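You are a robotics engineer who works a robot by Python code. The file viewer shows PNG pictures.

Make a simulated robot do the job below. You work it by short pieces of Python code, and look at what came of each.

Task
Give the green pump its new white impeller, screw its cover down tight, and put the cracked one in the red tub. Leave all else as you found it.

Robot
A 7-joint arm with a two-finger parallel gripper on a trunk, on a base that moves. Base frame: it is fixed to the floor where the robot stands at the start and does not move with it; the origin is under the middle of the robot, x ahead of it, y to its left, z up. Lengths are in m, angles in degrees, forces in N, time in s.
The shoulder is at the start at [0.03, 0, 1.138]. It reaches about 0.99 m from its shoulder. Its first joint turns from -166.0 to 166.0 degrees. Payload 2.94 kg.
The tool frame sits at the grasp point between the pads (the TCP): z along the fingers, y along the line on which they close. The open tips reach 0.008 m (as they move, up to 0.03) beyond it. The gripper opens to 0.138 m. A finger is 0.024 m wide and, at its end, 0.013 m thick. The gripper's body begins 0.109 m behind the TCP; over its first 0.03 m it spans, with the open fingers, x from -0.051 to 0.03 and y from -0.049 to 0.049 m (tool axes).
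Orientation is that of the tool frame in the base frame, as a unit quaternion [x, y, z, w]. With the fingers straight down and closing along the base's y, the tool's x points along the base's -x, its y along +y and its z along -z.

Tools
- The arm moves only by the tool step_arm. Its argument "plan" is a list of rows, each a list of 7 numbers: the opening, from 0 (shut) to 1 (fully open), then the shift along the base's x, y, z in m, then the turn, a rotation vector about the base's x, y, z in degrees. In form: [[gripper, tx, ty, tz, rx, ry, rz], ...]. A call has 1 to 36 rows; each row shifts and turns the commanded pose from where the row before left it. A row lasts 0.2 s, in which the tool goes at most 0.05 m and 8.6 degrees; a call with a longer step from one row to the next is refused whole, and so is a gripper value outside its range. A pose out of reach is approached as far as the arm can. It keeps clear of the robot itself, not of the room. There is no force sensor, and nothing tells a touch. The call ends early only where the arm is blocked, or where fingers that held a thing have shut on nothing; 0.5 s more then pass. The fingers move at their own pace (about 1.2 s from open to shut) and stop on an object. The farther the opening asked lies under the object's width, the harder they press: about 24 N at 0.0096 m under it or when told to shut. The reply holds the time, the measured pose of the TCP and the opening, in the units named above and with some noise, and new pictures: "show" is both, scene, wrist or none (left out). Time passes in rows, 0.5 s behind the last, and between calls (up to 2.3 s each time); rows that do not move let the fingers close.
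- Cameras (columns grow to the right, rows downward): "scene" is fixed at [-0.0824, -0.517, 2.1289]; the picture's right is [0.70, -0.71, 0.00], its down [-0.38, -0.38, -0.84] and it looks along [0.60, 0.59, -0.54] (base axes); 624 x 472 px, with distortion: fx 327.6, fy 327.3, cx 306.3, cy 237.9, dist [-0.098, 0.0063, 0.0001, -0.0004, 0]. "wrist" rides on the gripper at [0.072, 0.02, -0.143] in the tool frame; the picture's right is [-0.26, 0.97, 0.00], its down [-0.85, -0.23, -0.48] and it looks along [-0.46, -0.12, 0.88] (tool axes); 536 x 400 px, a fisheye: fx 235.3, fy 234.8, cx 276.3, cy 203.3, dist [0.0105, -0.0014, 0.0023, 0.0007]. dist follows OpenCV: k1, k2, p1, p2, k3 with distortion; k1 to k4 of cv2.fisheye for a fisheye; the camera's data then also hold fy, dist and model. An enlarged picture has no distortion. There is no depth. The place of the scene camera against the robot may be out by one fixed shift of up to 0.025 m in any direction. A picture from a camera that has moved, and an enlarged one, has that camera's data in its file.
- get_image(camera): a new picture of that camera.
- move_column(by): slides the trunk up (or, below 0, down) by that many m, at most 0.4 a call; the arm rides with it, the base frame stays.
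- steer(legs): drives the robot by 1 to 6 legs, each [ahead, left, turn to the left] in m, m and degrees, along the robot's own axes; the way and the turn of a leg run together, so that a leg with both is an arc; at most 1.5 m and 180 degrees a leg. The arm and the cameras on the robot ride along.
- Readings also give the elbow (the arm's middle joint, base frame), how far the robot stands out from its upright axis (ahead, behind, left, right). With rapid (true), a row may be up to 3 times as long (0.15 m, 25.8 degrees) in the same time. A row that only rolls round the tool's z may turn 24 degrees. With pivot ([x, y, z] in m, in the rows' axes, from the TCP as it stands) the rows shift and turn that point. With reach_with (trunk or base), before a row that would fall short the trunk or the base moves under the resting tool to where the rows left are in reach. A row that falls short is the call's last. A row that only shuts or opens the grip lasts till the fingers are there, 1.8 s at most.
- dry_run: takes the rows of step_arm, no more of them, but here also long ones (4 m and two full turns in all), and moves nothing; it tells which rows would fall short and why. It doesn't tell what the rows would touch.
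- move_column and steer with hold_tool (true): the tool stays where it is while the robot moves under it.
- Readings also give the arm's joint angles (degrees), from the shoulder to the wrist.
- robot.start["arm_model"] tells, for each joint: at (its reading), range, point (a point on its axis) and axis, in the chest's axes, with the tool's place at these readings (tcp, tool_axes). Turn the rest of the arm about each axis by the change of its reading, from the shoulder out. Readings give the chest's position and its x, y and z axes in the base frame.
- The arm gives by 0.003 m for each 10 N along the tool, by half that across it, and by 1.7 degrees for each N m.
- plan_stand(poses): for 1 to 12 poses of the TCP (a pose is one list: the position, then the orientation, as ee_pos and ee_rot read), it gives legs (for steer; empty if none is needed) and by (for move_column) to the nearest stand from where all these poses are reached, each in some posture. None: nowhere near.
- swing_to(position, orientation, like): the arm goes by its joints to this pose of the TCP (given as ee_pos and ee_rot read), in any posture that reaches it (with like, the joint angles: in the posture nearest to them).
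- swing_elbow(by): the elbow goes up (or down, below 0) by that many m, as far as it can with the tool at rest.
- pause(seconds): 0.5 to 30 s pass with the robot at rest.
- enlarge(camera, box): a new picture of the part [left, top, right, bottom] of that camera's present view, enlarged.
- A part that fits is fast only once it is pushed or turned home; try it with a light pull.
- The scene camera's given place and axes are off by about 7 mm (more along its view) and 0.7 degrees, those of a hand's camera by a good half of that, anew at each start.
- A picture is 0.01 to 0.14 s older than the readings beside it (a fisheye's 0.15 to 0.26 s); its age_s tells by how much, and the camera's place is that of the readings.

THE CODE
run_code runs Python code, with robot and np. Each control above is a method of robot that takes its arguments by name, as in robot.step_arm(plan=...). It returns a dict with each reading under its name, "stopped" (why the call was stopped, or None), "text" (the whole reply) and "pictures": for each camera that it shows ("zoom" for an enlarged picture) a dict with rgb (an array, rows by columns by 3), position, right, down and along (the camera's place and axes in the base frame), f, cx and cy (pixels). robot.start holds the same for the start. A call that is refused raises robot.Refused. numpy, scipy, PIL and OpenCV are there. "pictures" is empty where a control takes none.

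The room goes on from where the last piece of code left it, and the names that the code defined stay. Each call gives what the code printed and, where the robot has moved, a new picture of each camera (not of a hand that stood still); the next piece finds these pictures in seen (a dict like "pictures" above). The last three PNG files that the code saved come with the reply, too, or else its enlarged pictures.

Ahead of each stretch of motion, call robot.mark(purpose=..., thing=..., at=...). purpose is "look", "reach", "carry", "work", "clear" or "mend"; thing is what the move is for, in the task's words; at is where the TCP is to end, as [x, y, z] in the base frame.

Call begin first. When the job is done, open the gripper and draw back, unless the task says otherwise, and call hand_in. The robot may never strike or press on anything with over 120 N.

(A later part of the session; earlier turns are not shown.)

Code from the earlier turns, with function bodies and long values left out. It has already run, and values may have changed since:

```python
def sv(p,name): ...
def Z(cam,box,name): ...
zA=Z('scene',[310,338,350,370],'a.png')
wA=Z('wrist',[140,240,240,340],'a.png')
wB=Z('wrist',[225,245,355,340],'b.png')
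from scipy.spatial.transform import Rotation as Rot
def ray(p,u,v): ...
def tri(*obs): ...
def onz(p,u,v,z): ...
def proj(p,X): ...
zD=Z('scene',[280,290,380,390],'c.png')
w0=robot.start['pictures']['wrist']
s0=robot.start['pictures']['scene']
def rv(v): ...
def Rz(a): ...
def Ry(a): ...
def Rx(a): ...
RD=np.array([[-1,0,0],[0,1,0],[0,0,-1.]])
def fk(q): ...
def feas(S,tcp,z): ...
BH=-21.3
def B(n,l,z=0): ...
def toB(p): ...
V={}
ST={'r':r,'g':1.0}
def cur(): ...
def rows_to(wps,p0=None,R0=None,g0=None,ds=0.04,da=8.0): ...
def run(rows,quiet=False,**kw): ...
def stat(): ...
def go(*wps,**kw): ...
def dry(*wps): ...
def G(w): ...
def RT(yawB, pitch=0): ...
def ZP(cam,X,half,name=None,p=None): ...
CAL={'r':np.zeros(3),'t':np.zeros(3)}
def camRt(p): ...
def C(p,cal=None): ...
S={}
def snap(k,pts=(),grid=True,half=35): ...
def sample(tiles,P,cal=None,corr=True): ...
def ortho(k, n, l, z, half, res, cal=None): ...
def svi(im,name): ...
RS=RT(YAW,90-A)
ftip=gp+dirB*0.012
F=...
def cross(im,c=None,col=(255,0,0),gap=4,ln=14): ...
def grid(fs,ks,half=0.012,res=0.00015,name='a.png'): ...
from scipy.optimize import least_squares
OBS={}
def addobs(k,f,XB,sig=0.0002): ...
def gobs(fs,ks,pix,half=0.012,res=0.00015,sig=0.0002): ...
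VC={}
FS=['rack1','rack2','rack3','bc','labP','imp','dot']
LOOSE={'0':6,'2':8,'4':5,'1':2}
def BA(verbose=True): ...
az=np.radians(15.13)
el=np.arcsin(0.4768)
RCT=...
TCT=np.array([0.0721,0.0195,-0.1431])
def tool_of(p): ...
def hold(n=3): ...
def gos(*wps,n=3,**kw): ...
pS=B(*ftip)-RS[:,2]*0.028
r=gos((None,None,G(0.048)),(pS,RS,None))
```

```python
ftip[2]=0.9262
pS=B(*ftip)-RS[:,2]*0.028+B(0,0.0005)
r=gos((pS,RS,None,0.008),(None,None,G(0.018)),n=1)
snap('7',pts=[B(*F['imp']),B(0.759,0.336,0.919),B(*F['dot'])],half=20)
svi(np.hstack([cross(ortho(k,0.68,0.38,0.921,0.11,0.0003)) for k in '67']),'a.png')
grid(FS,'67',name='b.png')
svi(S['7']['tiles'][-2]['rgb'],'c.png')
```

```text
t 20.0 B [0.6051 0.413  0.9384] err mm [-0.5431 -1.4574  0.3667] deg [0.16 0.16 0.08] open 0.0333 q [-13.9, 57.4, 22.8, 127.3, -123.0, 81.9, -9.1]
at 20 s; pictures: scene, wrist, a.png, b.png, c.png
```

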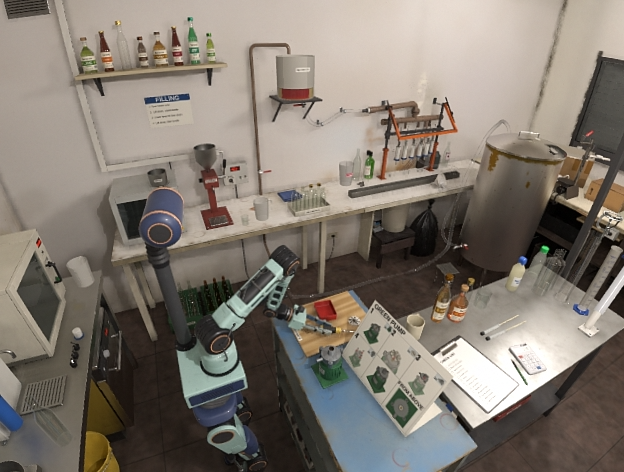

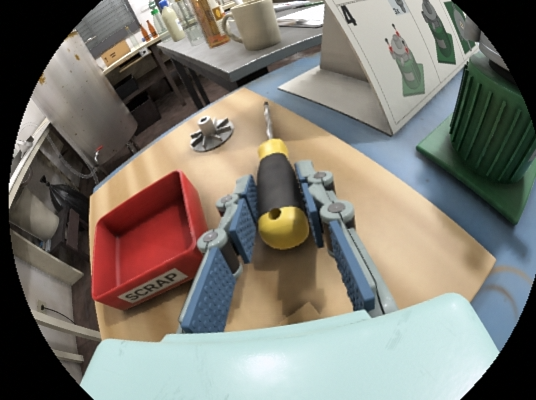

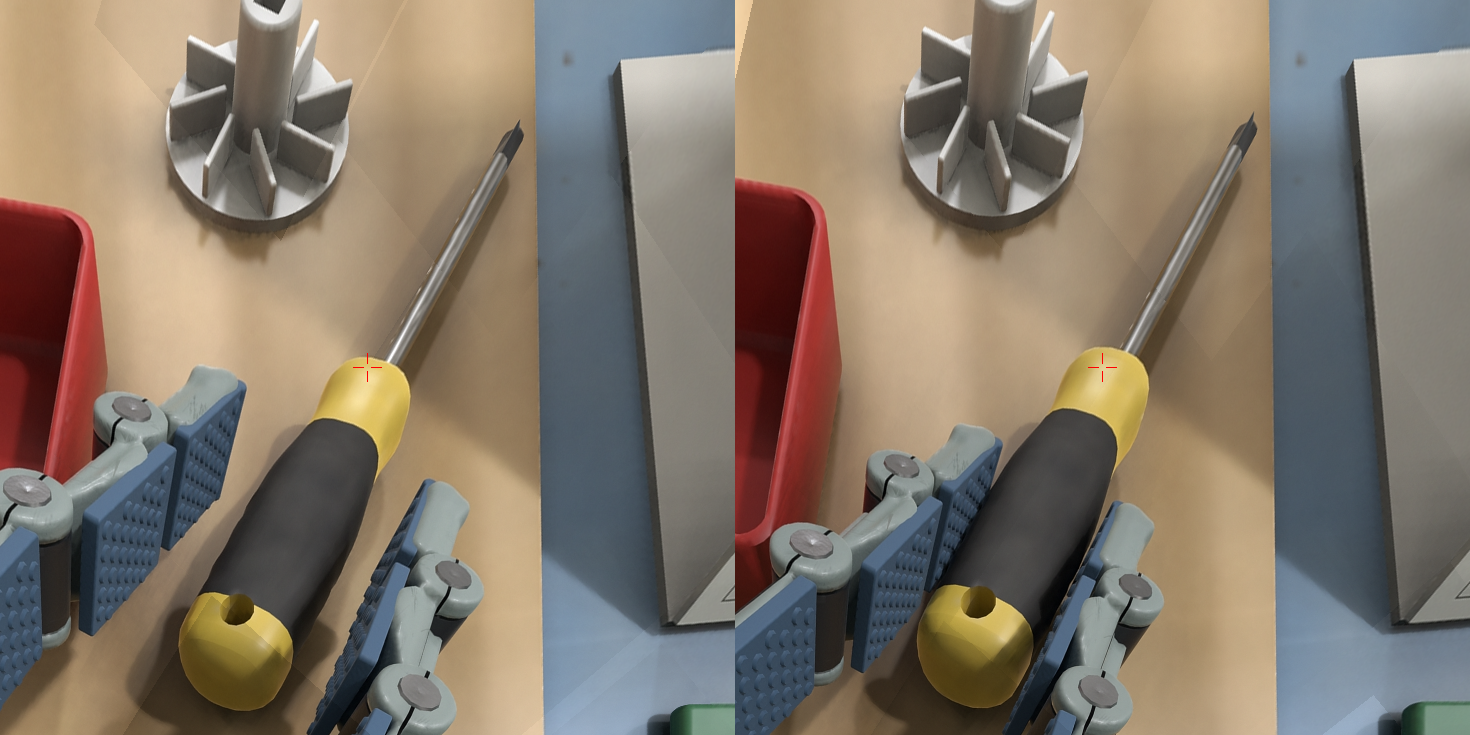

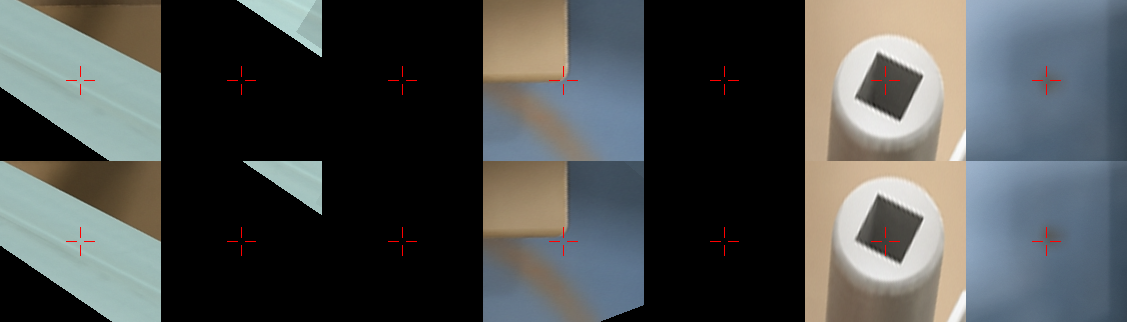

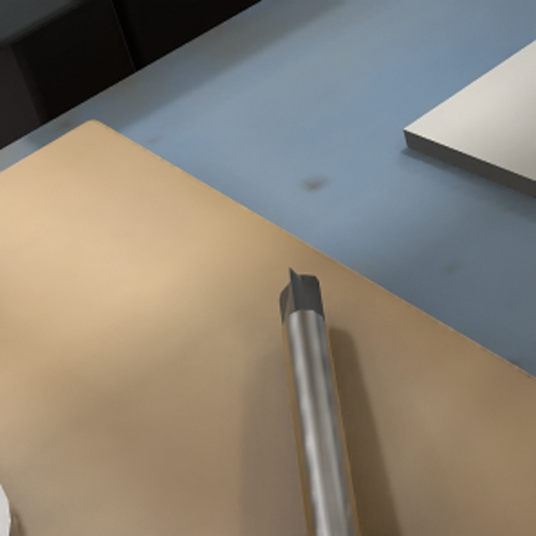

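```python
gobs(FS,'67',[(567,236),(889,229),(1047.5,237)])
BA(False)
PICK={'p':ST['p'].copy(),'R':ST['R'].copy()}
# original lie of the driver from views 0,1,2
t0,e=tri((C(V['1c'],VC['1']),127,86),(C(V['2tip'],VC['2']),235,147),(C(wB,VC['0']),128,172));print('tip0',toB(t0),e)
h0,e=tri((C(V['1c'],VC['1']),264,388),(C(wB,VC['0']),112,399),(C(V['2c'],VC['2']),215.5,309.5));print('hole0',toB(h0),e,np.linalg.norm(t0-h0))
b0,e=tri((C(V['1c'],VC['1']),141,112),(C(V['2tip'],VC['2']),280,306),(C(wB,VC['0']),125.5,195));print('black0',toB(b0),e)
r0,e=tri((C(V['1c'],VC['1']),210,247),(C(wB,VC['0']),122,294));print('root0',toB(r0),e)
tl=C(S['7']['tiles'][-2],VC['7']);p7,R7=tool_of(S['7']['tiles'][0])
for z in [0.916,0.918,0.920,0.922]:
    X=onz(tl,297,274,z); print(toB(X),np.linalg.norm(toB(X)-[0.5945,0.4225,0.9425]),R7.T@(X-p7))
for n,*o in [('L',(C(V['1a'],VC['1']),261,280),(C(wA,VC['0']),296,325),(C(V['2a'],VC['2']),3,212)),('Far',(C(V['1a'],VC['1']),279,406),(C(wA,VC['0']),229,411),(C(V['2scr'],VC['2']),274,276))]:
    X,e=tri(*o);print(n,toB(X),e)
print(toB(onz(C(V['1a'],VC['1']),109,318,X[2])))
```

```text
cal [-0.05 -0.13  0.52 -0.32  0.12  3.98] sd [0.04 0.05 0.08 0.24 0.2  0.35] cost 27.7 n 43
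  rack1 [0.5319 0.4509 0.9166] [0.22 0.22 0.31]
  rack2 [0.5315 0.4828 0.9167] [0.24 0.23 0.31]
  rack3 [0.531  0.5148 0.9168] [0.26 0.24 0.32]
  bc [0.4692 0.318  0.9099] [0.26 0.3  0.3 ]
  labP [0.4709 0.5223 0.911 ] [0.31 0.29 0.33]
  imp [0.7653 0.4121 0.9363] [0.34 0.25 0.33]
  dot [0.5559 0.294  0.9003] [0.25 0.25 0.3 ]
big []
tip0 [0.5069 0.3731 0.9151] [0.001421458092819131, 0.0001667576405672994, 0.0013148744203312327]
hole0 [0.6968 0.3746 0.9424] [0.00027772071877246556, 0.00012507054745538725, 0.0003189954987566945] 0.19182561900634784
black0 [0.5229 0.3734 0.9175] [9.232738588976583e-05, 0.00016427065327643119, 0.0001295322299406297]
root0 [0.6076 0.3759 0.9248] [0.00011560562169194684, 0.00011560562169205125]
[0.7624 0.3314 0.916 ] 0.19290410483564024 [0.0542 0.001  0.1696]
[0.759  0.3329 0.918 ] 0.18892198198535304 [0.0544 0.0012 0.1653]
[0.7555 0.3343 0.92  ] 0.18495237055327332 [0.0547 0.0015 0.1611]
[0.7521 0.3358 0.922 ] 0.1809960937436042 [0.0549 0.0017 0.1568]
L [0.5029 0.2522 1.0358] [0.00022099906728074444, 0.0002966056168818932, 0.00019632842045485727]
Far [0.5721 0.2133 1.0361] [7.473478938867638e-05, 5.491809109884775e-05, 6.12770217094689e-05]
[0.5035 0.1726 1.0361]
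at 20 s; pictures: none, as the robot has not moved
```

```python
F['L']=np.array([0.5029,0.2522,1.036]);F['Far']=np.array([0.5721,0.2133,1.036]);F['R']=np.array([0.5035,0.1726,1.036])
D={'tip':np.array([0.0543,0.001,0.1685]),'a':21.0}
def DP(xB,yaw,s=0.04):
    R=RT(yaw,-D['a']); return (B(*xB)-R@D['tip'],R,None,s)
W=[(pS+[0,0,0.05],RS,None,0.025),(B(0.53,0.38,1.225),RT(125,5),None),DP([0.503,0.254,1.075],70)]
dry(*W)
robot.mark(purpose='carry',thing='screwdriver to the first cover screw',at=W[-1][0].tolist())
r=gos(*W,n=4)
def tipW(k=None):
    p,R=tool_of(S[k]['tiles'][0] if k else robot.get_image(camera='wrist')['pictures']['wrist']); return p+R@D['tip']
snap('8',pts=[B(*F[f]) for f in ['L','Far','R']]+[tipW()],half=22)
FS2=['L','Far','R','rack1','rack3','bc','labP','imp','dot']
grid(FS2,'128')
svi(ortho('8',0.526,0.213,1.036,0.07,0.00015),'b.png')
zs8=ZP('scene',B(0.52,0.23,1.07),40,'c.png')
```

```text
every row is in reach
t 24.7 B [0.501  0.2451 1.2513] err mm [ 0.5387  0.4067 -0.4677] deg [ 0.11  0.06 -0.14] open 0.0333 q [51.5, 2.5, 26.4, 104.9, 20.4, 75.7, -100.3]
at 25 s; pictures: scene, wrist, a.png, b.png, c.png
```

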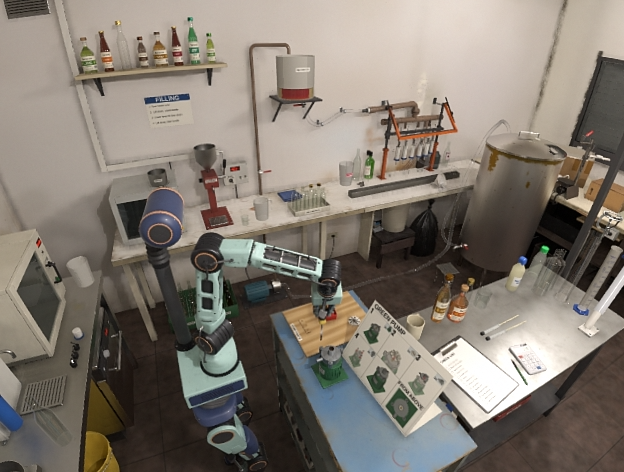

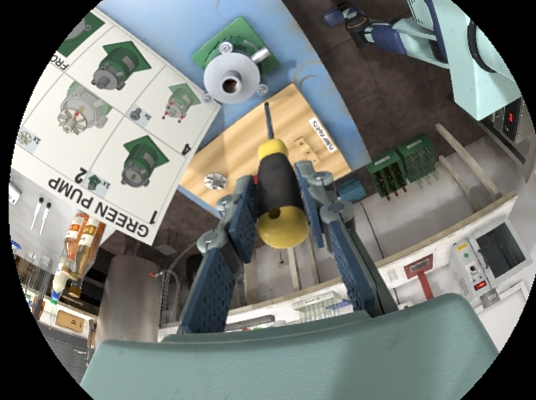

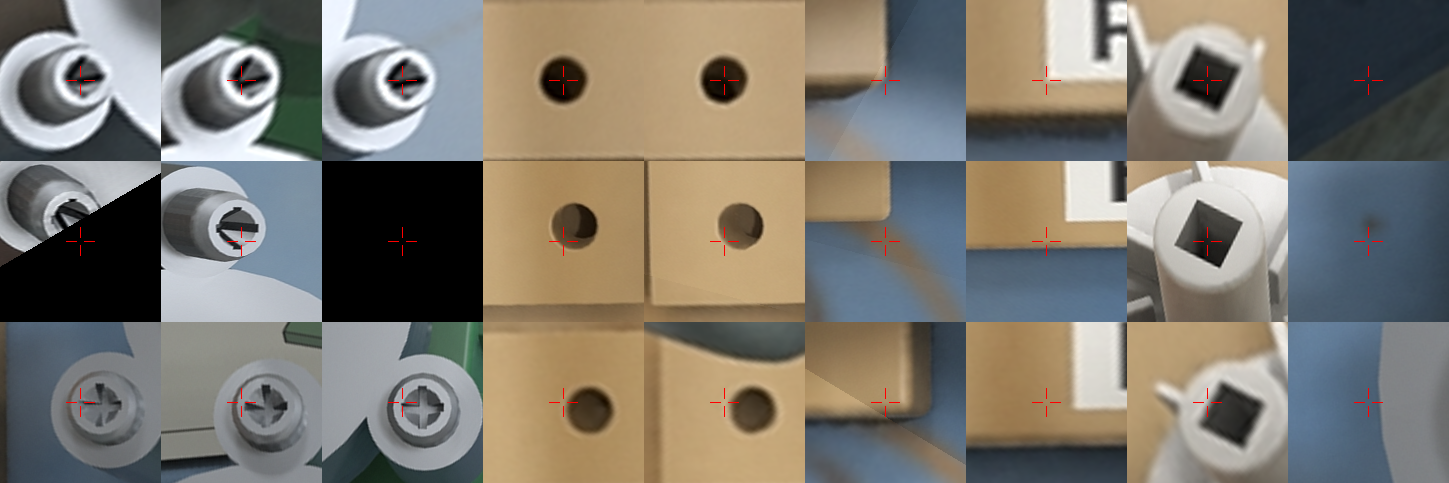

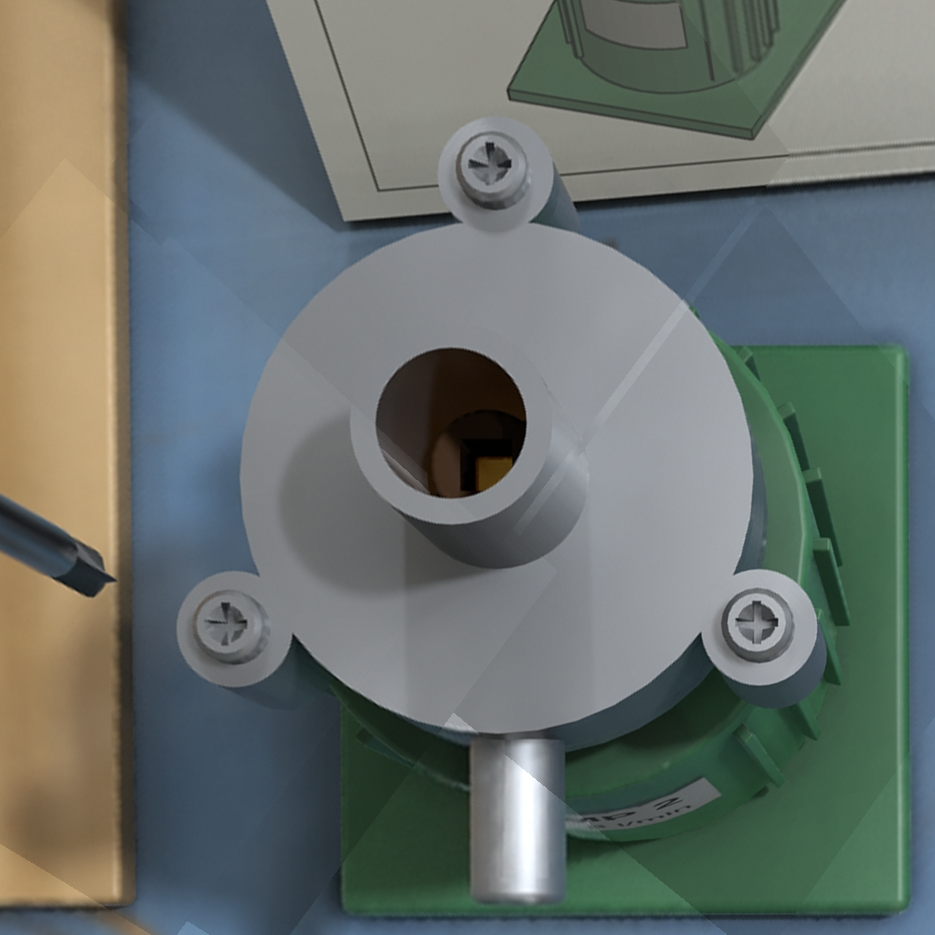

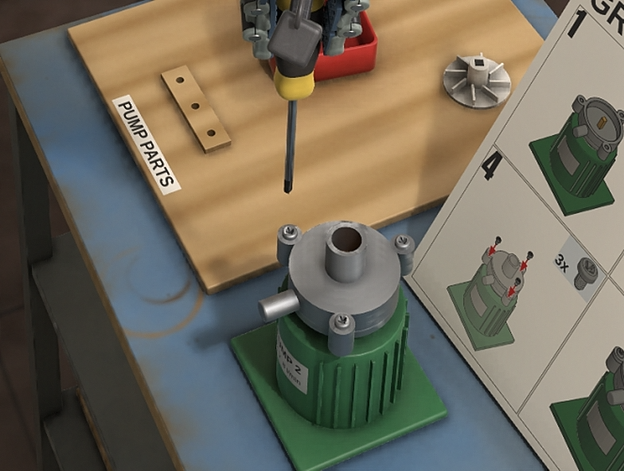

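```python
gobs(FS2,'128',[(82,77),(251,73),(407,78),(239,228),(99.5,404),(266.5,406),(423,408),(589.5,410),(753,410),(1073,409),(1231.5,412),(912,415)])
addobs('0','L',toB(onz(C(wA),296,325,1.036)));addobs('0','Far',toB(onz(C(wA),229,411,1.036)))
BA()
for k in '2345678':
    r=S[k]['r'];p,R=tool_of(S[k]['tiles'][0]);pf,Rf,_=fk(r['joint angles']);Rc=np.array(r['chest axes']).T
    print(k,'fk-cam',(Rc@pf+r['chest position']-p)*1e3,np.degrees(Rot.from_matrix(Rc@Rf@R.T).as_rotvec()),'ee-cam',(r['ee_pos']-p)*1e3,r['chest position'],r['chest axes'][2])
```

```text
cal [-0.18 -0.04  0.56 -0.69 -0.27  4.31] sd [0.04 0.04 0.07 0.23 0.2  0.38] cost 68.8 n 57
 view 0 [-0.01  0.12  0.04  1.24 -0.1  -0.53]
 view 1 [ 0.09 -0.04  0.02 -0.13 -0.37 -0.18]
 view 2 [ 0.59  0.    0.18 -0.15  1.07 -1.27]
 view 3 [-0.   -0.01 -0.   -0.14  0.02 -0.01]
 view 4 [-0.    0.02 -0.03  0.64 -0.22 -0.47]
 view 5 [ 0.02  0.02 -0.01  0.34 -0.76 -0.01]
 view 6 [ 0.01 -0.03  0.   -0.42 -0.1   0.03]
 view 7 [-0.01  0.01  0.01  0.06  0.33 -0.08]
 view 8 [-0.12  0.01  0.01  0.07  0.28  0.19]
  rack1 [0.5319 0.4508 0.9157] [0.23 0.22 0.38]
  rack2 [0.5315 0.4828 0.9159] [0.25 0.22 0.39]
  rack3 [0.531  0.5147 0.916 ] [0.27 0.23 0.39]
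  bc [0.4689 0.3174 0.9088] [0.25 0.28 0.36]
  labP [0.4707 0.5224 0.9104] [0.3  0.27 0.4 ]
  imp [0.7657 0.4118 0.9354] [0.3  0.23 0.39]
  dot [0.556  0.2934 0.8993] [0.24 0.24 0.36]
  L [0.5033 0.2511 1.0348] [0.28 0.26 0.39]
  Far [0.5726 0.2117 1.0351] [0.31 0.26 0.38]
  R [0.5035 0.1712 1.0348] [0.32 0.3  0.46]
big [('5', 'bc', 2.5), ('8', 'bc', 4.7)]
2 fk-cam [1.153  2.3188 0.9442] [ 0.0502  0.0547 -0.0059] ee-cam [0.6197 0.3391 0.1515] [0.1951, 0.2704, 1.219] [-0.0003, 0.0003, 1.0]
3 fk-cam [0.3683 0.1003 0.7131] [-0.1407 -0.0373 -0.0078] ee-cam [ 1.0434 -1.7671  0.7344] [0.1954, 0.2701, 1.219] [0.0001, 0.0, 1.0]
4 fk-cam [ 0.5447 -0.3384  0.5562] [-0.0532  0.0529  0.051 ] ee-cam [ 0.0188 -0.0304 -0.0171] [0.1956, 0.2697, 1.2179] [0.0001, 0.0001, 1.0]
5 fk-cam [0.2746 0.2793 0.0162] [0.036  0.0558 0.0389] ee-cam [-0.0479  0.0105 -0.1827] [0.1956, 0.2696, 1.2179] [0.0001, 0.0, 1.0]
6 fk-cam [-0.0357  3.0206  0.1269] [0.02   0.1459 0.0856] ee-cam [ 0.7353  0.5256 -0.3881] [0.194, 0.2713, 1.2187] [0.0, 0.0001, 1.0]
7 fk-cam [-1.5173  2.7215 -0.7382] [0.0779 0.1694 0.108 ] ee-cam [-0.1993  0.7769 -0.4233] [0.1939, 0.2712, 1.2187] [0.0, 0.0, 1.0]
8 fk-cam [4.2324 3.8586 0.5854] [-0.0081 -0.1904  0.0816] ee-cam [2.1861 2.3322 0.5331] [0.1976, 0.2719, 1.2176] [0.0001, 0.0, 1.0]
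at 25 s; pictures: none, as the robot has not moved
```

```python
S['0']['r']=robot.start; S['1']['r']={'ee_pos':[0.5944,0.4359,1.2322],'ee_rot':[0.182,0.983,0.0,-0.001]}
for k in S: S[k]['cam0']=camRt(S[k]['tiles'][0])
def setpose(k,mode):
    s=S[k]; Rc,tc=s['cam0']; Re=Rot.from_quat(s['r']['ee_rot']).as_matrix(); pe=np.array(s['r']['ee_pos'])
    if mode=='ee': Rc=Re@RCT; tc=pe+Re@TCT
    if mode=='mix': tc=pe+Rc@RCT.T@TCT
    for t in s['tiles']: t['position']=tc; t['right'],t['down'],t['along']=Rc.T
for k in S: print(k,np.degrees(Rot.from_matrix(Rot.from_quat(S[k]['r']['ee_rot']).as_matrix()@RCT@S[k]['cam0'][0].T).as_rotvec()))
for mode in ['mix','ee']:
    for k in S: setpose(k,mode)
    print(mode);BA()
```

```text
1 [-0.0164  0.0553  0.0015]
0 [-0.0296  0.0551  0.1166]
2 [ 0.07   -0.0394 -0.0505]
3 [-0.1606 -0.1081 -0.0244]
4 [-0.0314 -0.0012  0.0656]
5 [-0.0094  0.0145 -0.0151]
6 [0.0233 0.1055 0.0235]
7 [0.048  0.1323 0.0776]
8 [ 0.0725 -0.2682 -0.0563]
mix
cal [-0.13 -0.11  0.48 -0.17 -1.06  3.62] sd [0.04 0.04 0.06 0.21 0.19 0.31] cost 39.9 n 57
 view 0 [ 0.06  0.03  0.01  0.91 -0.31 -1.28]
 view 1 [ 0.02 -0.01  0.   -0.14  0.05  0.26]
 view 2 [ 0.37 -0.03  0.17 -0.86  1.37 -1.39]
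 view 3 [ 0.    0.    0.01  0.08 -0.2   0.1 ]
 view 4 [ 0.02  0.1   0.    0.18  0.76 -0.39]
 view 5 [ 0.01  0.02 -0.01  0.15  0.   -0.07]
 view 6 [ 0.01 -0.01  0.   -0.11 -0.05 -0.05]
 view 7 [-0.01  0.    0.    0.01  0.07  0.07]
 view 8 [-0.02 -0.01 -0.01 -0.11  0.1  -0.04]
  rack1 [0.532  0.4505 0.916 ] [0.2  0.2  0.27]
  rack2 [0.5316 0.4825 0.9161] [0.21 0.21 0.28]
  rack3 [0.5311 0.5145 0.9162] [0.23 0.22 0.28]
  bc [0.4691 0.317  0.9093] [0.23 0.26 0.25]
  labP [0.4709 0.5221 0.9105] [0.26 0.26 0.3 ]
  imp [0.766  0.4118 0.936 ] [0.28 0.22 0.28]
  dot [0.5563 0.293  0.8998] [0.22 0.22 0.26]
  L [0.5032 0.2515 1.0363] [0.27 0.26 0.33]
  Far [0.5725 0.2122 1.0365] [0.29 0.24 0.32]
  R [0.5034 0.172  1.0367] [0.3  0.29 0.41]
big [('8', 'L', 2.6), ('8', 'bc', 3.3)]
ee
cal [ 0.02 -0.07  0.54 -0.35 -0.66  3.47] sd [0.04 0.04 0.06 0.21 0.18 0.31] cost 35.5 n 57
 view 0 [-0.05  0.01  0.08  0.8  -0.05 -1.54]
 view 1 [-0.08  0.    0.01 -0.03  0.47  0.07]
 view 2 [ 0.22 -0.15  0.06 -0.51  1.08 -1.27]
 view 3 [ 0.   -0.    0.01  0.06 -0.14  0.11]
 view 4 [-0.05  0.06  0.06  0.27  0.67 -0.38]
 view 5 [-0.01  0.02 -0.01  0.14  0.08 -0.08]
 view 6 [ 0.01 -0.01 -0.   -0.16 -0.07 -0.02]
 view 7 [-0.    0.    0.   -0.01  0.07  0.09]
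 view 8 [ 0.02 -0.   -0.01 -0.04 -0.09 -0.05]
  rack1 [0.5322 0.4505 0.916 ] [0.2  0.2  0.27]
  rack2 [0.5317 0.4826 0.9161] [0.21 0.21 0.28]
  rack3 [0.5313 0.5146 0.9162] [0.23 0.22 0.28]
  bc [0.4691 0.3171 0.9095] [0.23 0.25 0.25]
  labP [0.4711 0.5222 0.9104] [0.26 0.26 0.3 ]
  imp [0.7662 0.4118 0.936 ] [0.27 0.21 0.27]
  dot [0.5562 0.293  0.9   ] [0.22 0.22 0.26]
  L [0.5032 0.2514 1.0364] [0.26 0.25 0.32]
  Far [0.5725 0.2121 1.0366] [0.28 0.24 0.31]
  R [0.5034 0.1719 1.0368] [0.3  0.28 0.41]
big []
at 25 s; pictures: none, as the robot has not moved
```

```python
def fix(p):
    pe,Re=cur(); Rc=Re@RCT; p['position']=pe+Re@TCT; p['right'],p['down'],p['along']=Rc.T; return p
WFULL={k:v for k,v in w0.items()}
def WZ(X,half=22,name=None):
    return fix(ZP('wrist',X,half,name,p=C(fix(dict(WFULL)))))
def snap(k,pts=(),grid=False,half=22):
    tiles=[]
    if grid:
        for y in [0,110,220]:
            for x in [50,160,270,380]:
                tiles.append(fix(robot.enlarge(camera='wrist',box=[x,y,x+115,y+115])['pictures']['zoom']))
    for X in pts:
        try: tiles.append(WZ(X,half))
        except Exception as e: print('no zoom',e)
    S[k]={'tiles':tiles,'r':ST['r'],'p':ST['p'].copy(),'R':ST['R'].copy()}
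    return S[k]
def tipW():
    p,R=cur(); return p+R@D['tip']
SC={'r':np.zeros(3),'t':np.zeros(3)}
def fitscene(obs):
    def res(x):
        c={'r':x[:3],'t':x[3:]*1e-3}; out=[x[:3]/0.7,x[3:]/15]
        for z,u,v,X in obs:
            o,d=ray(C(z,c),u,v); out.append(np.cross(X-o,d)/0.0003)
        return np.concatenate(out)
    s=least_squares(res,np.zeros(6)); SC['r']=s.x[:3];SC['t']=s.x[3:]*1e-3; print(s.x,np.linalg.norm(s.fun[6:].reshape(-1,3),axis=1)*0.3)
fitscene([(zD,207,184,B(*F['rack1'])),(zD,183,141,B(*F['rack3'])),(zD,424,127,B(*F['imp'])),(zA,199,139,B(*F['L'])),(zA,456,161,B(*F['Far'])),(zA,320,342,B(*F['R']))])
def SZ(X,half=14,name=None): return C(ZP('scene',X,half,name,p=C(s0,SC)),SC)
sraw=[ZP('scene',B(*F[f]),14,p=C(s0,SC)) for f in FS2]
S['sc']={'tiles':sraw}
svi(np.hstack([cross(ortho('sc',*F[f],0.012,0.00015,cal=SC)) for f in FS2]),'a.png')
def face(q,X,hw,hh,res):
    # vertical plane through X, facing the camera q (already corrected); returns picture, right axis
    h=X-q['position'];h[2]=0;h/=np.linalg.norm(h);rt=np.array([h[1],-h[0],0])
    a=np.arange(-round(hw/res),round(hw/res)+1)*res;b=np.arange(-round(hh/res),round(hh/res)+1)*res
    P=X+a[None,:,None]*rt+b[:,None,None]*np.array([0,0,-1.])
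    return sample([q],P,corr=False),rt
zt=ZP('scene',tipW()+[0,0,0.05],20,p=C(s0,SC))
im,rt=face(C(zt,SC),tipW()+[0,0,0.05],0.02,0.07,0.00015); im[::12,133]=(255,0,0); cross(im,(133,467+333)); svi(im,'b.png');print(toB(rt))
wt=WZ(tipW()+[0,0,0.04],30); im=wt['rgb'].copy()
p,R=cur(); dA=np.array([np.sin(np.radians(D['a'])),0,np.cos(np.radians(D['a']))])
for s in [0,0.016,0.05,0.08]: cross(im,proj(C(wt),p+R@(D['tip']-s*dA)),gap=1,ln=25)
svi(im,'c.png')
```

```text
[ -0.2253   0.0677   0.02   -12.4759  10.9416  10.4702] [0.665  0.6895 0.1025 0.5991 0.0672 0.5388]
[ 0.8835 -0.4684  0.    ]
at 25 s; pictures: a.png, b.png, c.png
```

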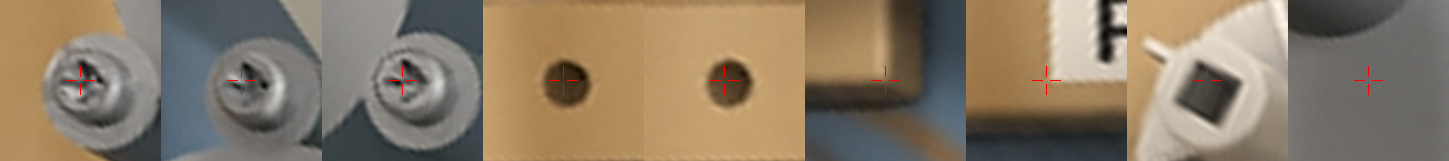

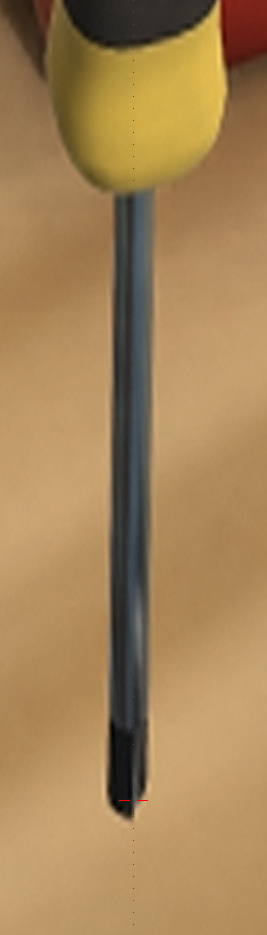

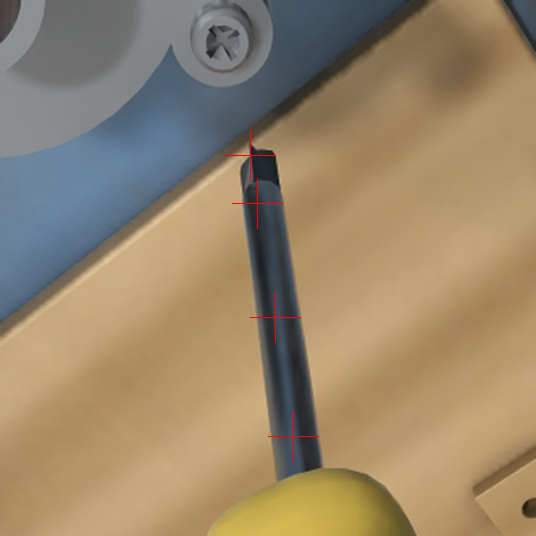

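```python
sobs=[]
for (x,y) in [(80,84),(247,83),(404,82),(566,83),(729,83),(888,81),(1053,84),(1206,92)]:
    i=x//161;f=FS2[i];X=B(*(F[f]+np.array([-(y-80)*0.00015,-(x%161-80)*0.00015,0])));sobs.append((sraw[i],*proj(C(sraw[i],SC),X),f))
X0=tipW()+[0,0,0.05]
def fpx(x,y): return proj(C(zt,SC),X0+(x-133)*0.00015*rt+(y-467)*0.00015*np.array([0,0,-1.]))
uvt=fpx(127,812);uvr=fpx(134,192);uvb=fpx(127.5,725)
fitscene([(z,u,v,B(*F[f])) for z,u,v,f in sobs])
X,e=tri((C(zt,SC),*uvt),(C(wt),257,154));p,R=cur();print(toB(X),e,R.T@(X-p))
def plane(q,a,b):
    n=np.cross(ray(q,*a)[1],ray(q,*b)[1]);return n/np.linalg.norm(n)
n1=plane(C(zt,SC),uvb,uvr);n2=plane(C(wt),(261.5,192),(298.5,470));ax=np.cross(n1,n2);print(np.linalg.norm(ax));ax/=-np.linalg.norm(ax)*np.sign(ax[2]);print(toB(ax),R.T@ax,np.degrees(np.arcsin(R.T@ax)))
D['tip']=R.T@(X-p)
def turn(xB,y0,y1,dz=0,da=8.0):
    n=int(np.ceil(abs(y1-y0)/da-1e-9)); return [DP(np.array(xB)+[0,0,dz*i/n],y0+(y1-y0)*i/n) for i in range(1,n+1)]
xL=F['L']+[0,0,0.01]
dry(*turn(xL,70,-185,da=29),*turn(xL,-185,130,da=29))
for f in ['Far','R']:
    x=F[f]+[0,0,0.02];dry(*turn(x,70,-185,da=29),*turn(x,-185,130,da=29))
```

```text
[ -0.3275   0.1873   0.0716 -15.003    5.8785   5.3526] [0.5898 0.6095 0.0188 0.1614 0.2398 0.1295 0.1612 0.271 ]
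[0.5024 0.2557 1.0734] [0.00011660092802602773, 0.00011660092802604433] [0.0541 0.0019 0.1698]
0.0039023453582544263
[ 0.0932  0.1929 -0.9768] [ 0.1517 -0.0231  0.9881] [ 8.7282 -1.326  81.1701]
every row is in reach
every row is in reach
every row is in reach
at 25 s; pictures: scene, wrist
```

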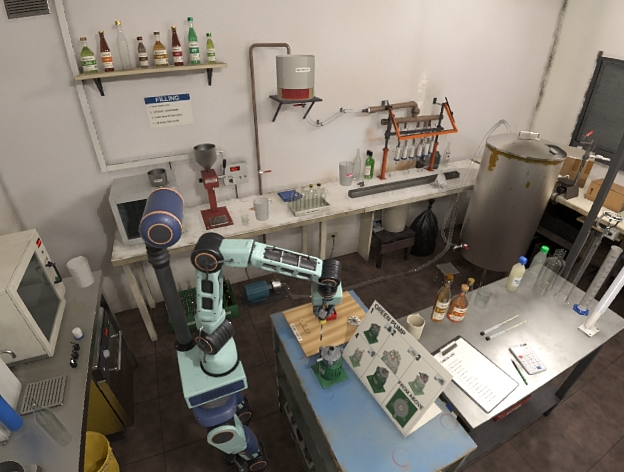

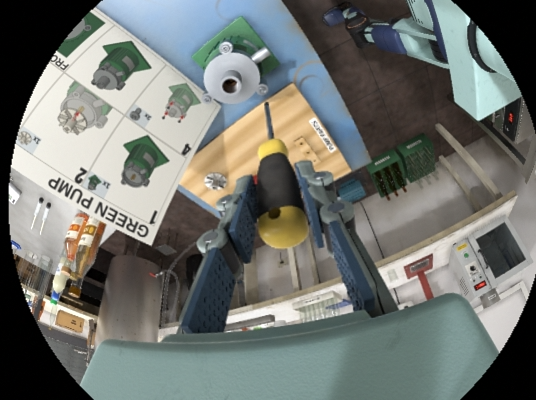

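```python
D['b']=0.6
def DR(yaw): return Rz(BH+yaw)@RD@Rx(D['b'])@Ry(-D['a'])
def DP(xB,yaw,s=0.04):
    R=DR(yaw); return (B(*xB)-R@D['tip'],R,None,s)
print(DR(0).T@[0,0,-1])
Y0=-183.5
W=turn([0.5032,0.2514,1.073],70,Y0,dz=-0.0315,da=8.4)
robot.mark(purpose='reach',thing='first cover screw, with the screwdriver',at=W[-1][0].tolist())
r=run(rows_to(W,da=8.55)+hold(4))
def check(f,k,zt_=None):
    X=tipW(); p,R=cur(); z=F[f][2] if zt_ is None else zt_
    snap(k,pts=[B(F[f][0],F[f][1],z)],half=16); w=S[k]['tiles'][0]; sc=ZP('scene',X+[0,0,0.04],18,p=C(s0,SC)); S[k]['sc']=sc;S[k]['X']=X
    a=w['rgb'].copy(); cross(a,proj(C(w),X),gap=3,ln=12); cross(a,proj(C(w),B(F[f][0],F[f][1],z)),col=(0,255,0),gap=3,ln=12)
    X0=B(F[f][0],F[f][1],z); im,rt=face(C(sc,SC),X0,0.012,0.0214,0.00008); im=np.vstack([im,im[-1:]])[:536]; S[k]['face']=(X0,rt)
    cross(im,(150,268),col=(0,255,0),gap=30,ln=60)
    im2,_=face(C(sc,SC),X+[0,0,0.045],0.015,0.06,0.06/268); im2=im2[:536].copy(); im2[::10,im2.shape[1]//2]=(255,0,0)
    svi(np.hstack([a,im,im2]),'a.png'); print('tip-screw mm',(toB(X)-[F[f][0],F[f][1],z])*1e3,'px tip',proj(C(w),X),'screw',proj(C(w),X0))
check('L','9')
S['9']['tiles']+=[WZ(B(*F[f])) for f in ['Far','R','rack1','rack3','bc']]
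grid(FS2,['8','9'],name='b.png')
```

```text
[0.3583 0.0105 0.9335]
t 34.0 B [0.513  0.2522 1.2184] err mm [ 0.0866  1.451  -1.0265] deg [-0.01  0.03  0.01] open 0.0333 q [-19.2, 24.6, -39.4, 86.6, 10.2, 94.7, 162.5]
tip-screw mm [-0.5609  1.2951  4.0797] px tip [264.1386 299.9626] screw [269.6125 280.1093]
at 34 s; pictures: scene, wrist, a.png, b.png
```

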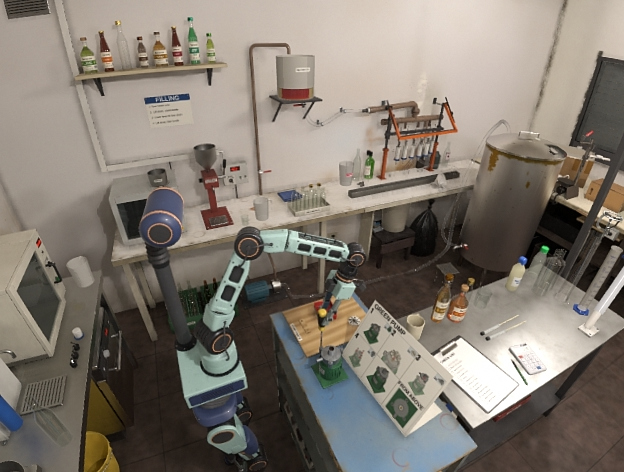

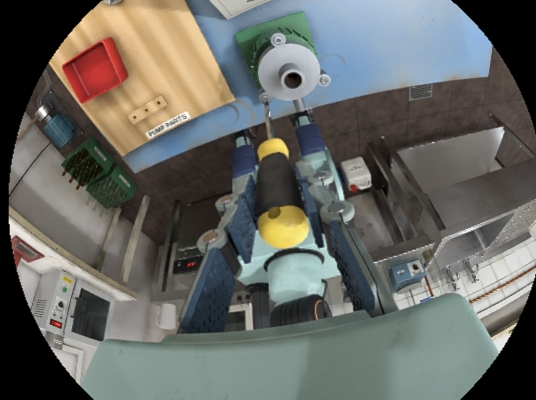

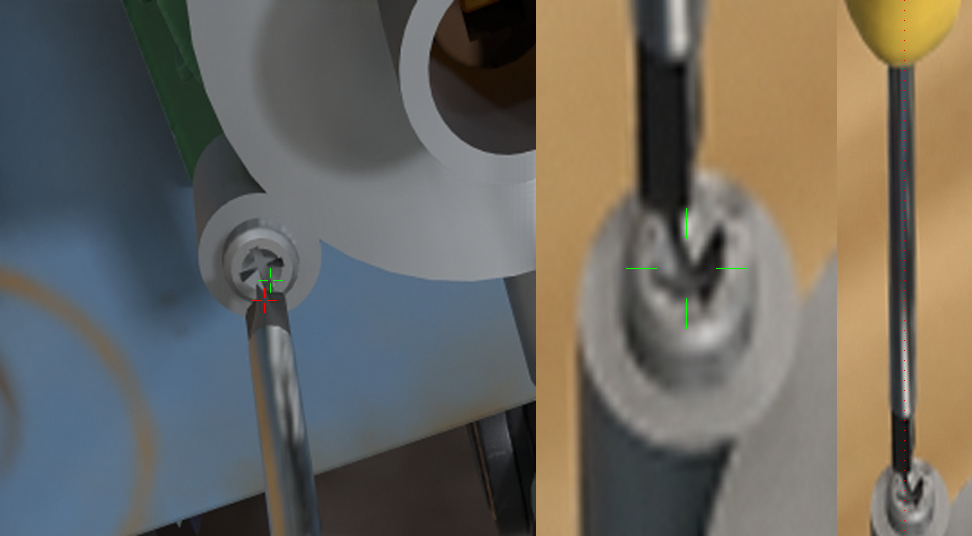

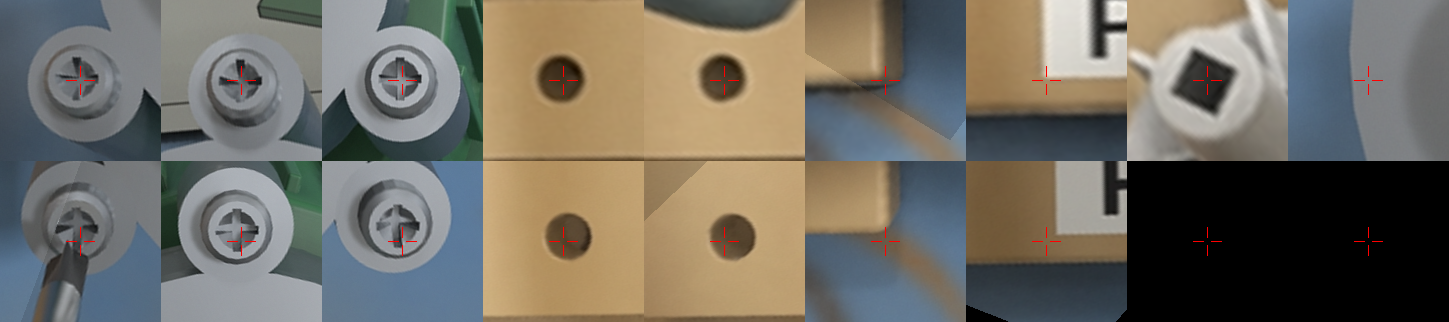

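```python
gobs(FS2,['8','9'],[(76,227),(237,229.5),(398,229),(568,236),(733,236),(1057,234),(75.5,78),(240.5,80.5),(400.5,78.5)])
for k in ['8','1','0']: OBS.pop((k,'bc'),None)
for k in '356789': LOOSE[k]=1.8
LOOSE['1']=3
BA()
fitscene([(z,u,v,B(*F[f])) for z,u,v,f in sobs])
p0=robot.get_image(camera='wrist')['pictures']['wrist'];pc,Rc=tool_of(p0);p,R=cur();print('ee-cam',toB(p-pc)*1e3,np.degrees(Rot.from_matrix(R@Rc.T).as_rotvec()),ST['r']['text'])
```

```text
cal [ 0.08 -0.11  0.47 -0.13 -0.28  4.56] sd [0.04 0.05 0.06 0.25 0.26 0.36] cost 36.9 n 60
 view 0 [-0.11  0.01  0.04  0.58  0.21 -0.52]
 view 1 [-0.09  0.02  0.02 -0.37  0.34  0.88]
 view 2 [ 0.17 -0.06  0.06 -0.6   0.29 -1.26]
 view 3 [ 0.01  0.01  0.01  0.15 -0.82  0.18]
 view 4 [-0.05  0.06  0.06  0.13  0.4  -0.51]
 view 5 [ 0.01  0.02 -0.01  0.04 -0.1  -0.21]
 view 6 [ 0.   -0.03 -0.01 -0.28 -0.01 -0.05]
 view 7 [-0.01 -0.   -0.01 -0.06  0.13  0.17]
 view 8 [ 0.05  0.02 -0.02 -0.04 -0.08  0.06]
 view 9 [-0.01 -0.04  0.02  0.28  0.4  -0.2 ]
  rack1 [0.5323 0.4505 0.9155] [0.24 0.23 0.34]
  rack2 [0.5319 0.4824 0.9155] [0.26 0.25 0.35]
  rack3 [0.5314 0.5144 0.9155] [0.28 0.26 0.35]
  bc [0.47   0.3175 0.9093] [0.38 0.28 0.39]
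  labP [0.4713 0.5218 0.9098] [0.31 0.28 0.36]
  imp [0.7658 0.4121 0.9355] [0.34 0.27 0.35]
  dot [0.5566 0.2935 0.8998] [0.25 0.26 0.33]
  L [0.5039 0.2522 1.0357] [0.26 0.26 0.36]
  Far [0.5731 0.2129 1.0358] [0.27 0.24 0.35]
  R [0.504  0.1726 1.036 ] [0.31 0.28 0.41]
big []
[ -0.3734   0.1205   0.0139 -13.4157   6.2699  10.1829] [0.4358 0.5391 0.2117 0.2572 0.3174 0.5388 0.0488 0.3599]
ee-cam [0.0823 2.4985 0.8009] [0.0083 0.0468 0.1666] time: 34.0
ee_pos: [0.5696, 0.0486, 1.2184]
ee_rot: [0.96, -0.21, -0.177, -0.044]
opening: 0.0333
joint angles: [-19.2, 24.6, -39.4, 86.6, 10.2, 94.7, 162.5]
elbow: [0.3977, 0.2311, 1.5343]
joints allow a turn about the tool's z of: [40.0, -350.0]
trunk travel left (down, up): [-0.438, 0.015]
robot x, y, heading: [0.1946, 0.2716, -21.0]
stands out: [0.581, 0.283, 0.283, 0.283]
chest position: [0.1958, 0.2703, 1.2189]
chest axes: [[0.934, -0.3573, -0.0001], [0.3573, 0.934, 0.0], [0.0001, 0.0, 1.0]]
at 34 s; pictures: none, as the robot has not moved
```

```python
w=S['9']['tiles'][0];p,R=cur()
X=onz(C(w),264.5,292,F['L'][2]+0.0035); print(toB(X),R.T@(X-p),D['tip']); Xs=onz(C(w),261.5,266.5,F['L'][2]); print(toB(Xs),toB(Xs-X)*1e3)
D['tip']=R.T@(X-p)
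def cmdtip(): return toB(ST['p']+ST['R']@D['tip'])
c=cmdtip(); print('cmd tip',c,c-F['L'])
xy=c+toB(Xs-X)*[1,1,0]
r=gos(DP(xy+[0,0,-0.002],Y0),DP([xy[0],xy[1],F['L'][2]-0.0035],Y0,0.002),n=2)
check('L','10')
```

```text
[0.5027 0.2527 1.0392] [0.0546 0.002  0.171 ] [0.0541 0.0019 0.1698]
[0.5047 0.2522 1.0357] [ 1.9797 -0.4886 -3.5   ]
cmd tip [0.5032 0.2513 1.0402] [-0.0006 -0.0009  0.0045]
t 35.5 B [0.5143 0.2517 1.2123] err mm [-0.5803  1.7254  0.8962] deg [ 0.3  -0.04 -0.16] open 0.0333 q [-18.8, 25.3, -39.3, 86.8, 10.5, 94.0, 162.1]
tip-screw mm [-0.0431  0.9922 -2.5856] px tip [264.  270.9] screw [271.5429 276.4471]
at 36 s; pictures: scene, wrist, a.png
```

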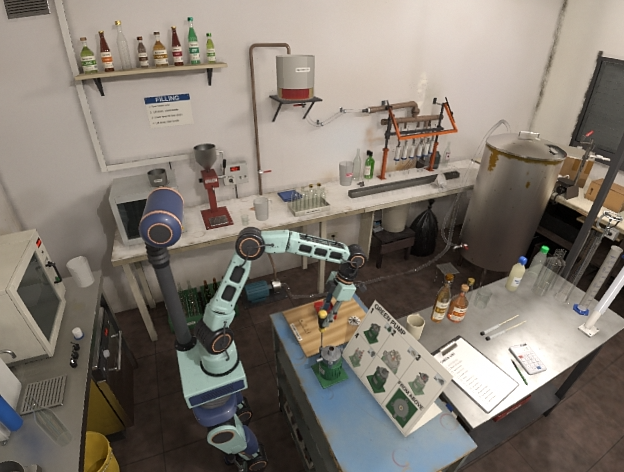

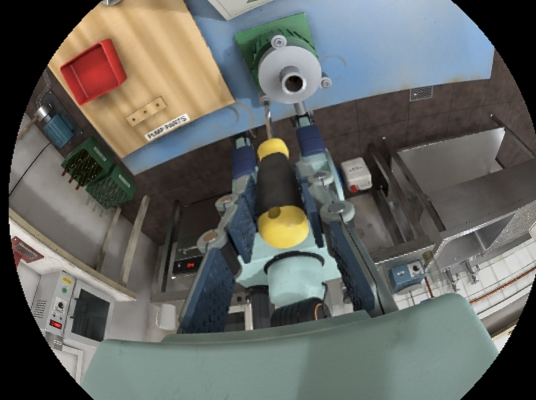

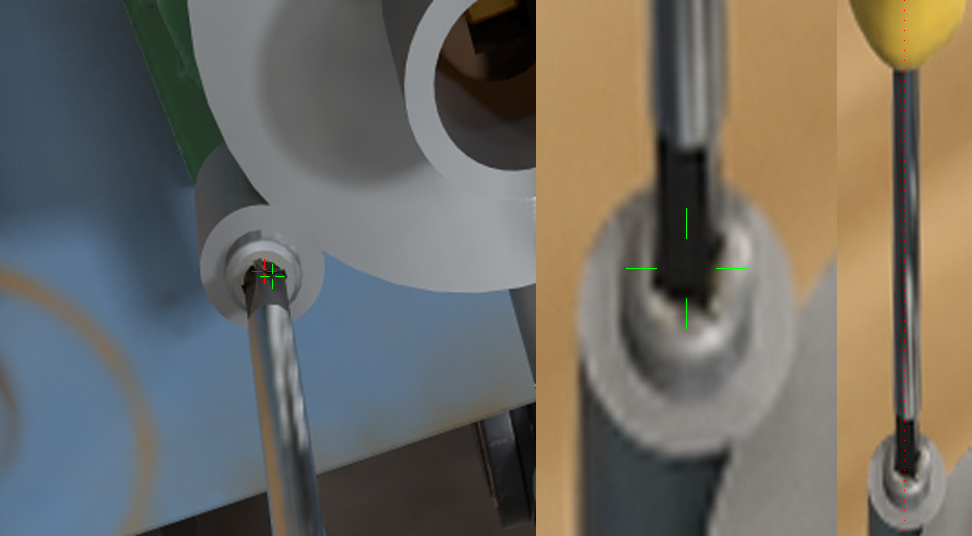

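```python
def sweep(x0,x1,y0,y1,da=8.4):
    n=int(np.ceil(abs(y1-y0)/da-1e-9));x0=np.array(x0);x1=np.array(x1)
    return [DP(x0+(x1-x0)*i/n,y0+(y1-y0)*i/n) for i in range(1,n+1)]
c=cmdtip(); OFF0=c-F['L']; print(OFF0)
W=sweep(c,F['L']+[0.0005,-0.0008,-0.0038],Y0,Y0+90,da=7.5)
robot.mark(purpose='work',thing='unscrew the first cover screw',at=W[-1][0].tolist())
r=run(rows_to(W,da=8.55)+hold(2))
check('L','11')
S['11']['tiles']+=[WZ(B(*F[f])) for f in ['Far','R']]
grid(['L','Far','R'],['10','11'],name='b.png')
WZ(cur()[0],50,'c.png');
```

```text
[ 0.0013 -0.0014 -0.0035]
t 38.4 B [0.506  0.2612 1.2112] err mm [ 0.8599 -0.7938  0.0962] deg [0.05 0.12 0.01] open 0.0333 q [-28.7, 5.8, -25.6, 108.2, -19.4, 71.0, 104.0]
tip-screw mm [ 1.1884 -1.2252 -3.7023] px tip [282.9 271.4] screw [273.3972 277.9708]
at 38 s; pictures: scene, wrist, a.png, b.png, c.png
```

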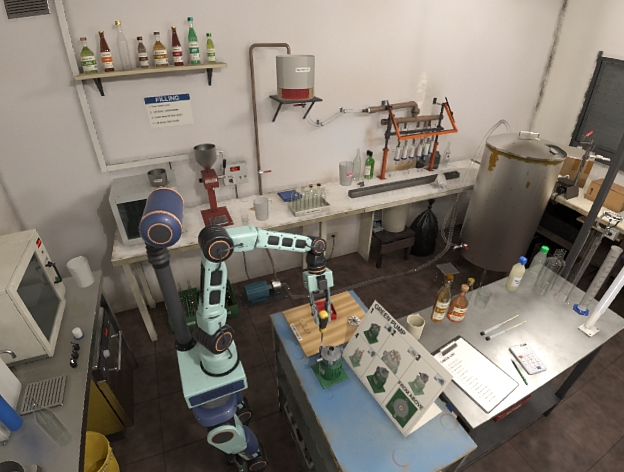

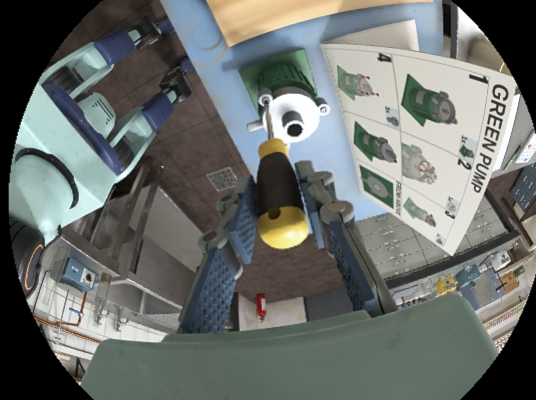

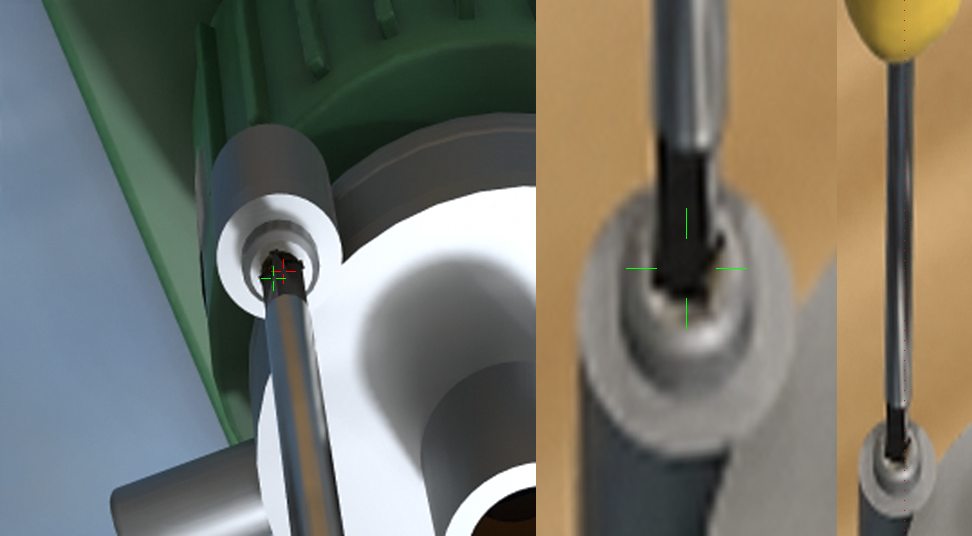

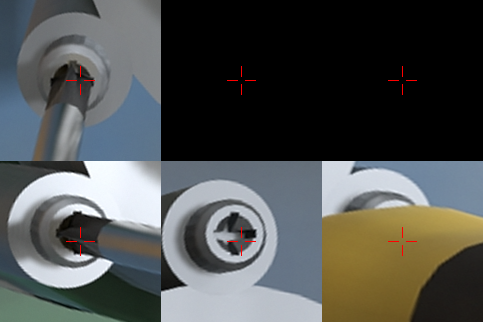

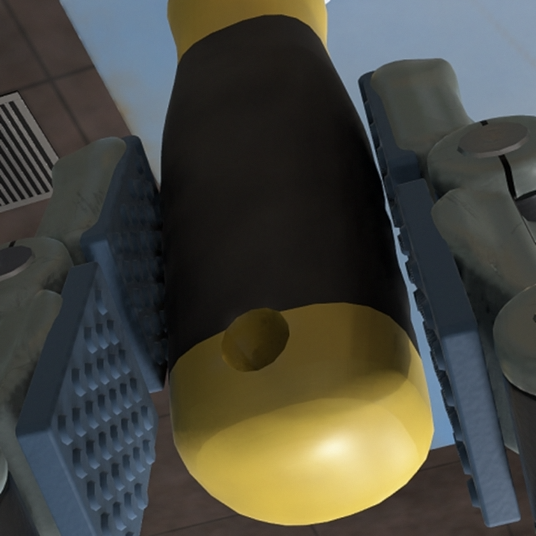

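```python
W=sweep(cmdtip(),F['L']+[0.0,-0.0003,-0.0032],Y0+90,121.5)
r=run(rows_to(W,da=8.55)+hold(2))
check('L','12')
S['12']['tiles']+=[WZ(B(*F[f])) for f in ['Far','R']]
grid(['L','Far','R'],['12'],name='b.png',res=0.00008)
```

```text
t 44.2 B [0.5082 0.244  1.2128] err mm [-0.7584  1.128   1.0962] deg [0.56 0.05 0.18] open 0.0333 q [-105.1, -51.7, -86.7, 93.7, -30.3, 93.8, -100.6]
tip-screw mm [-1.9115  2.0237 -1.9959] px tip [282.9 281.7] screw [274.3494 270.6632]
at 44 s; pictures: scene, wrist, a.png, b.png
```

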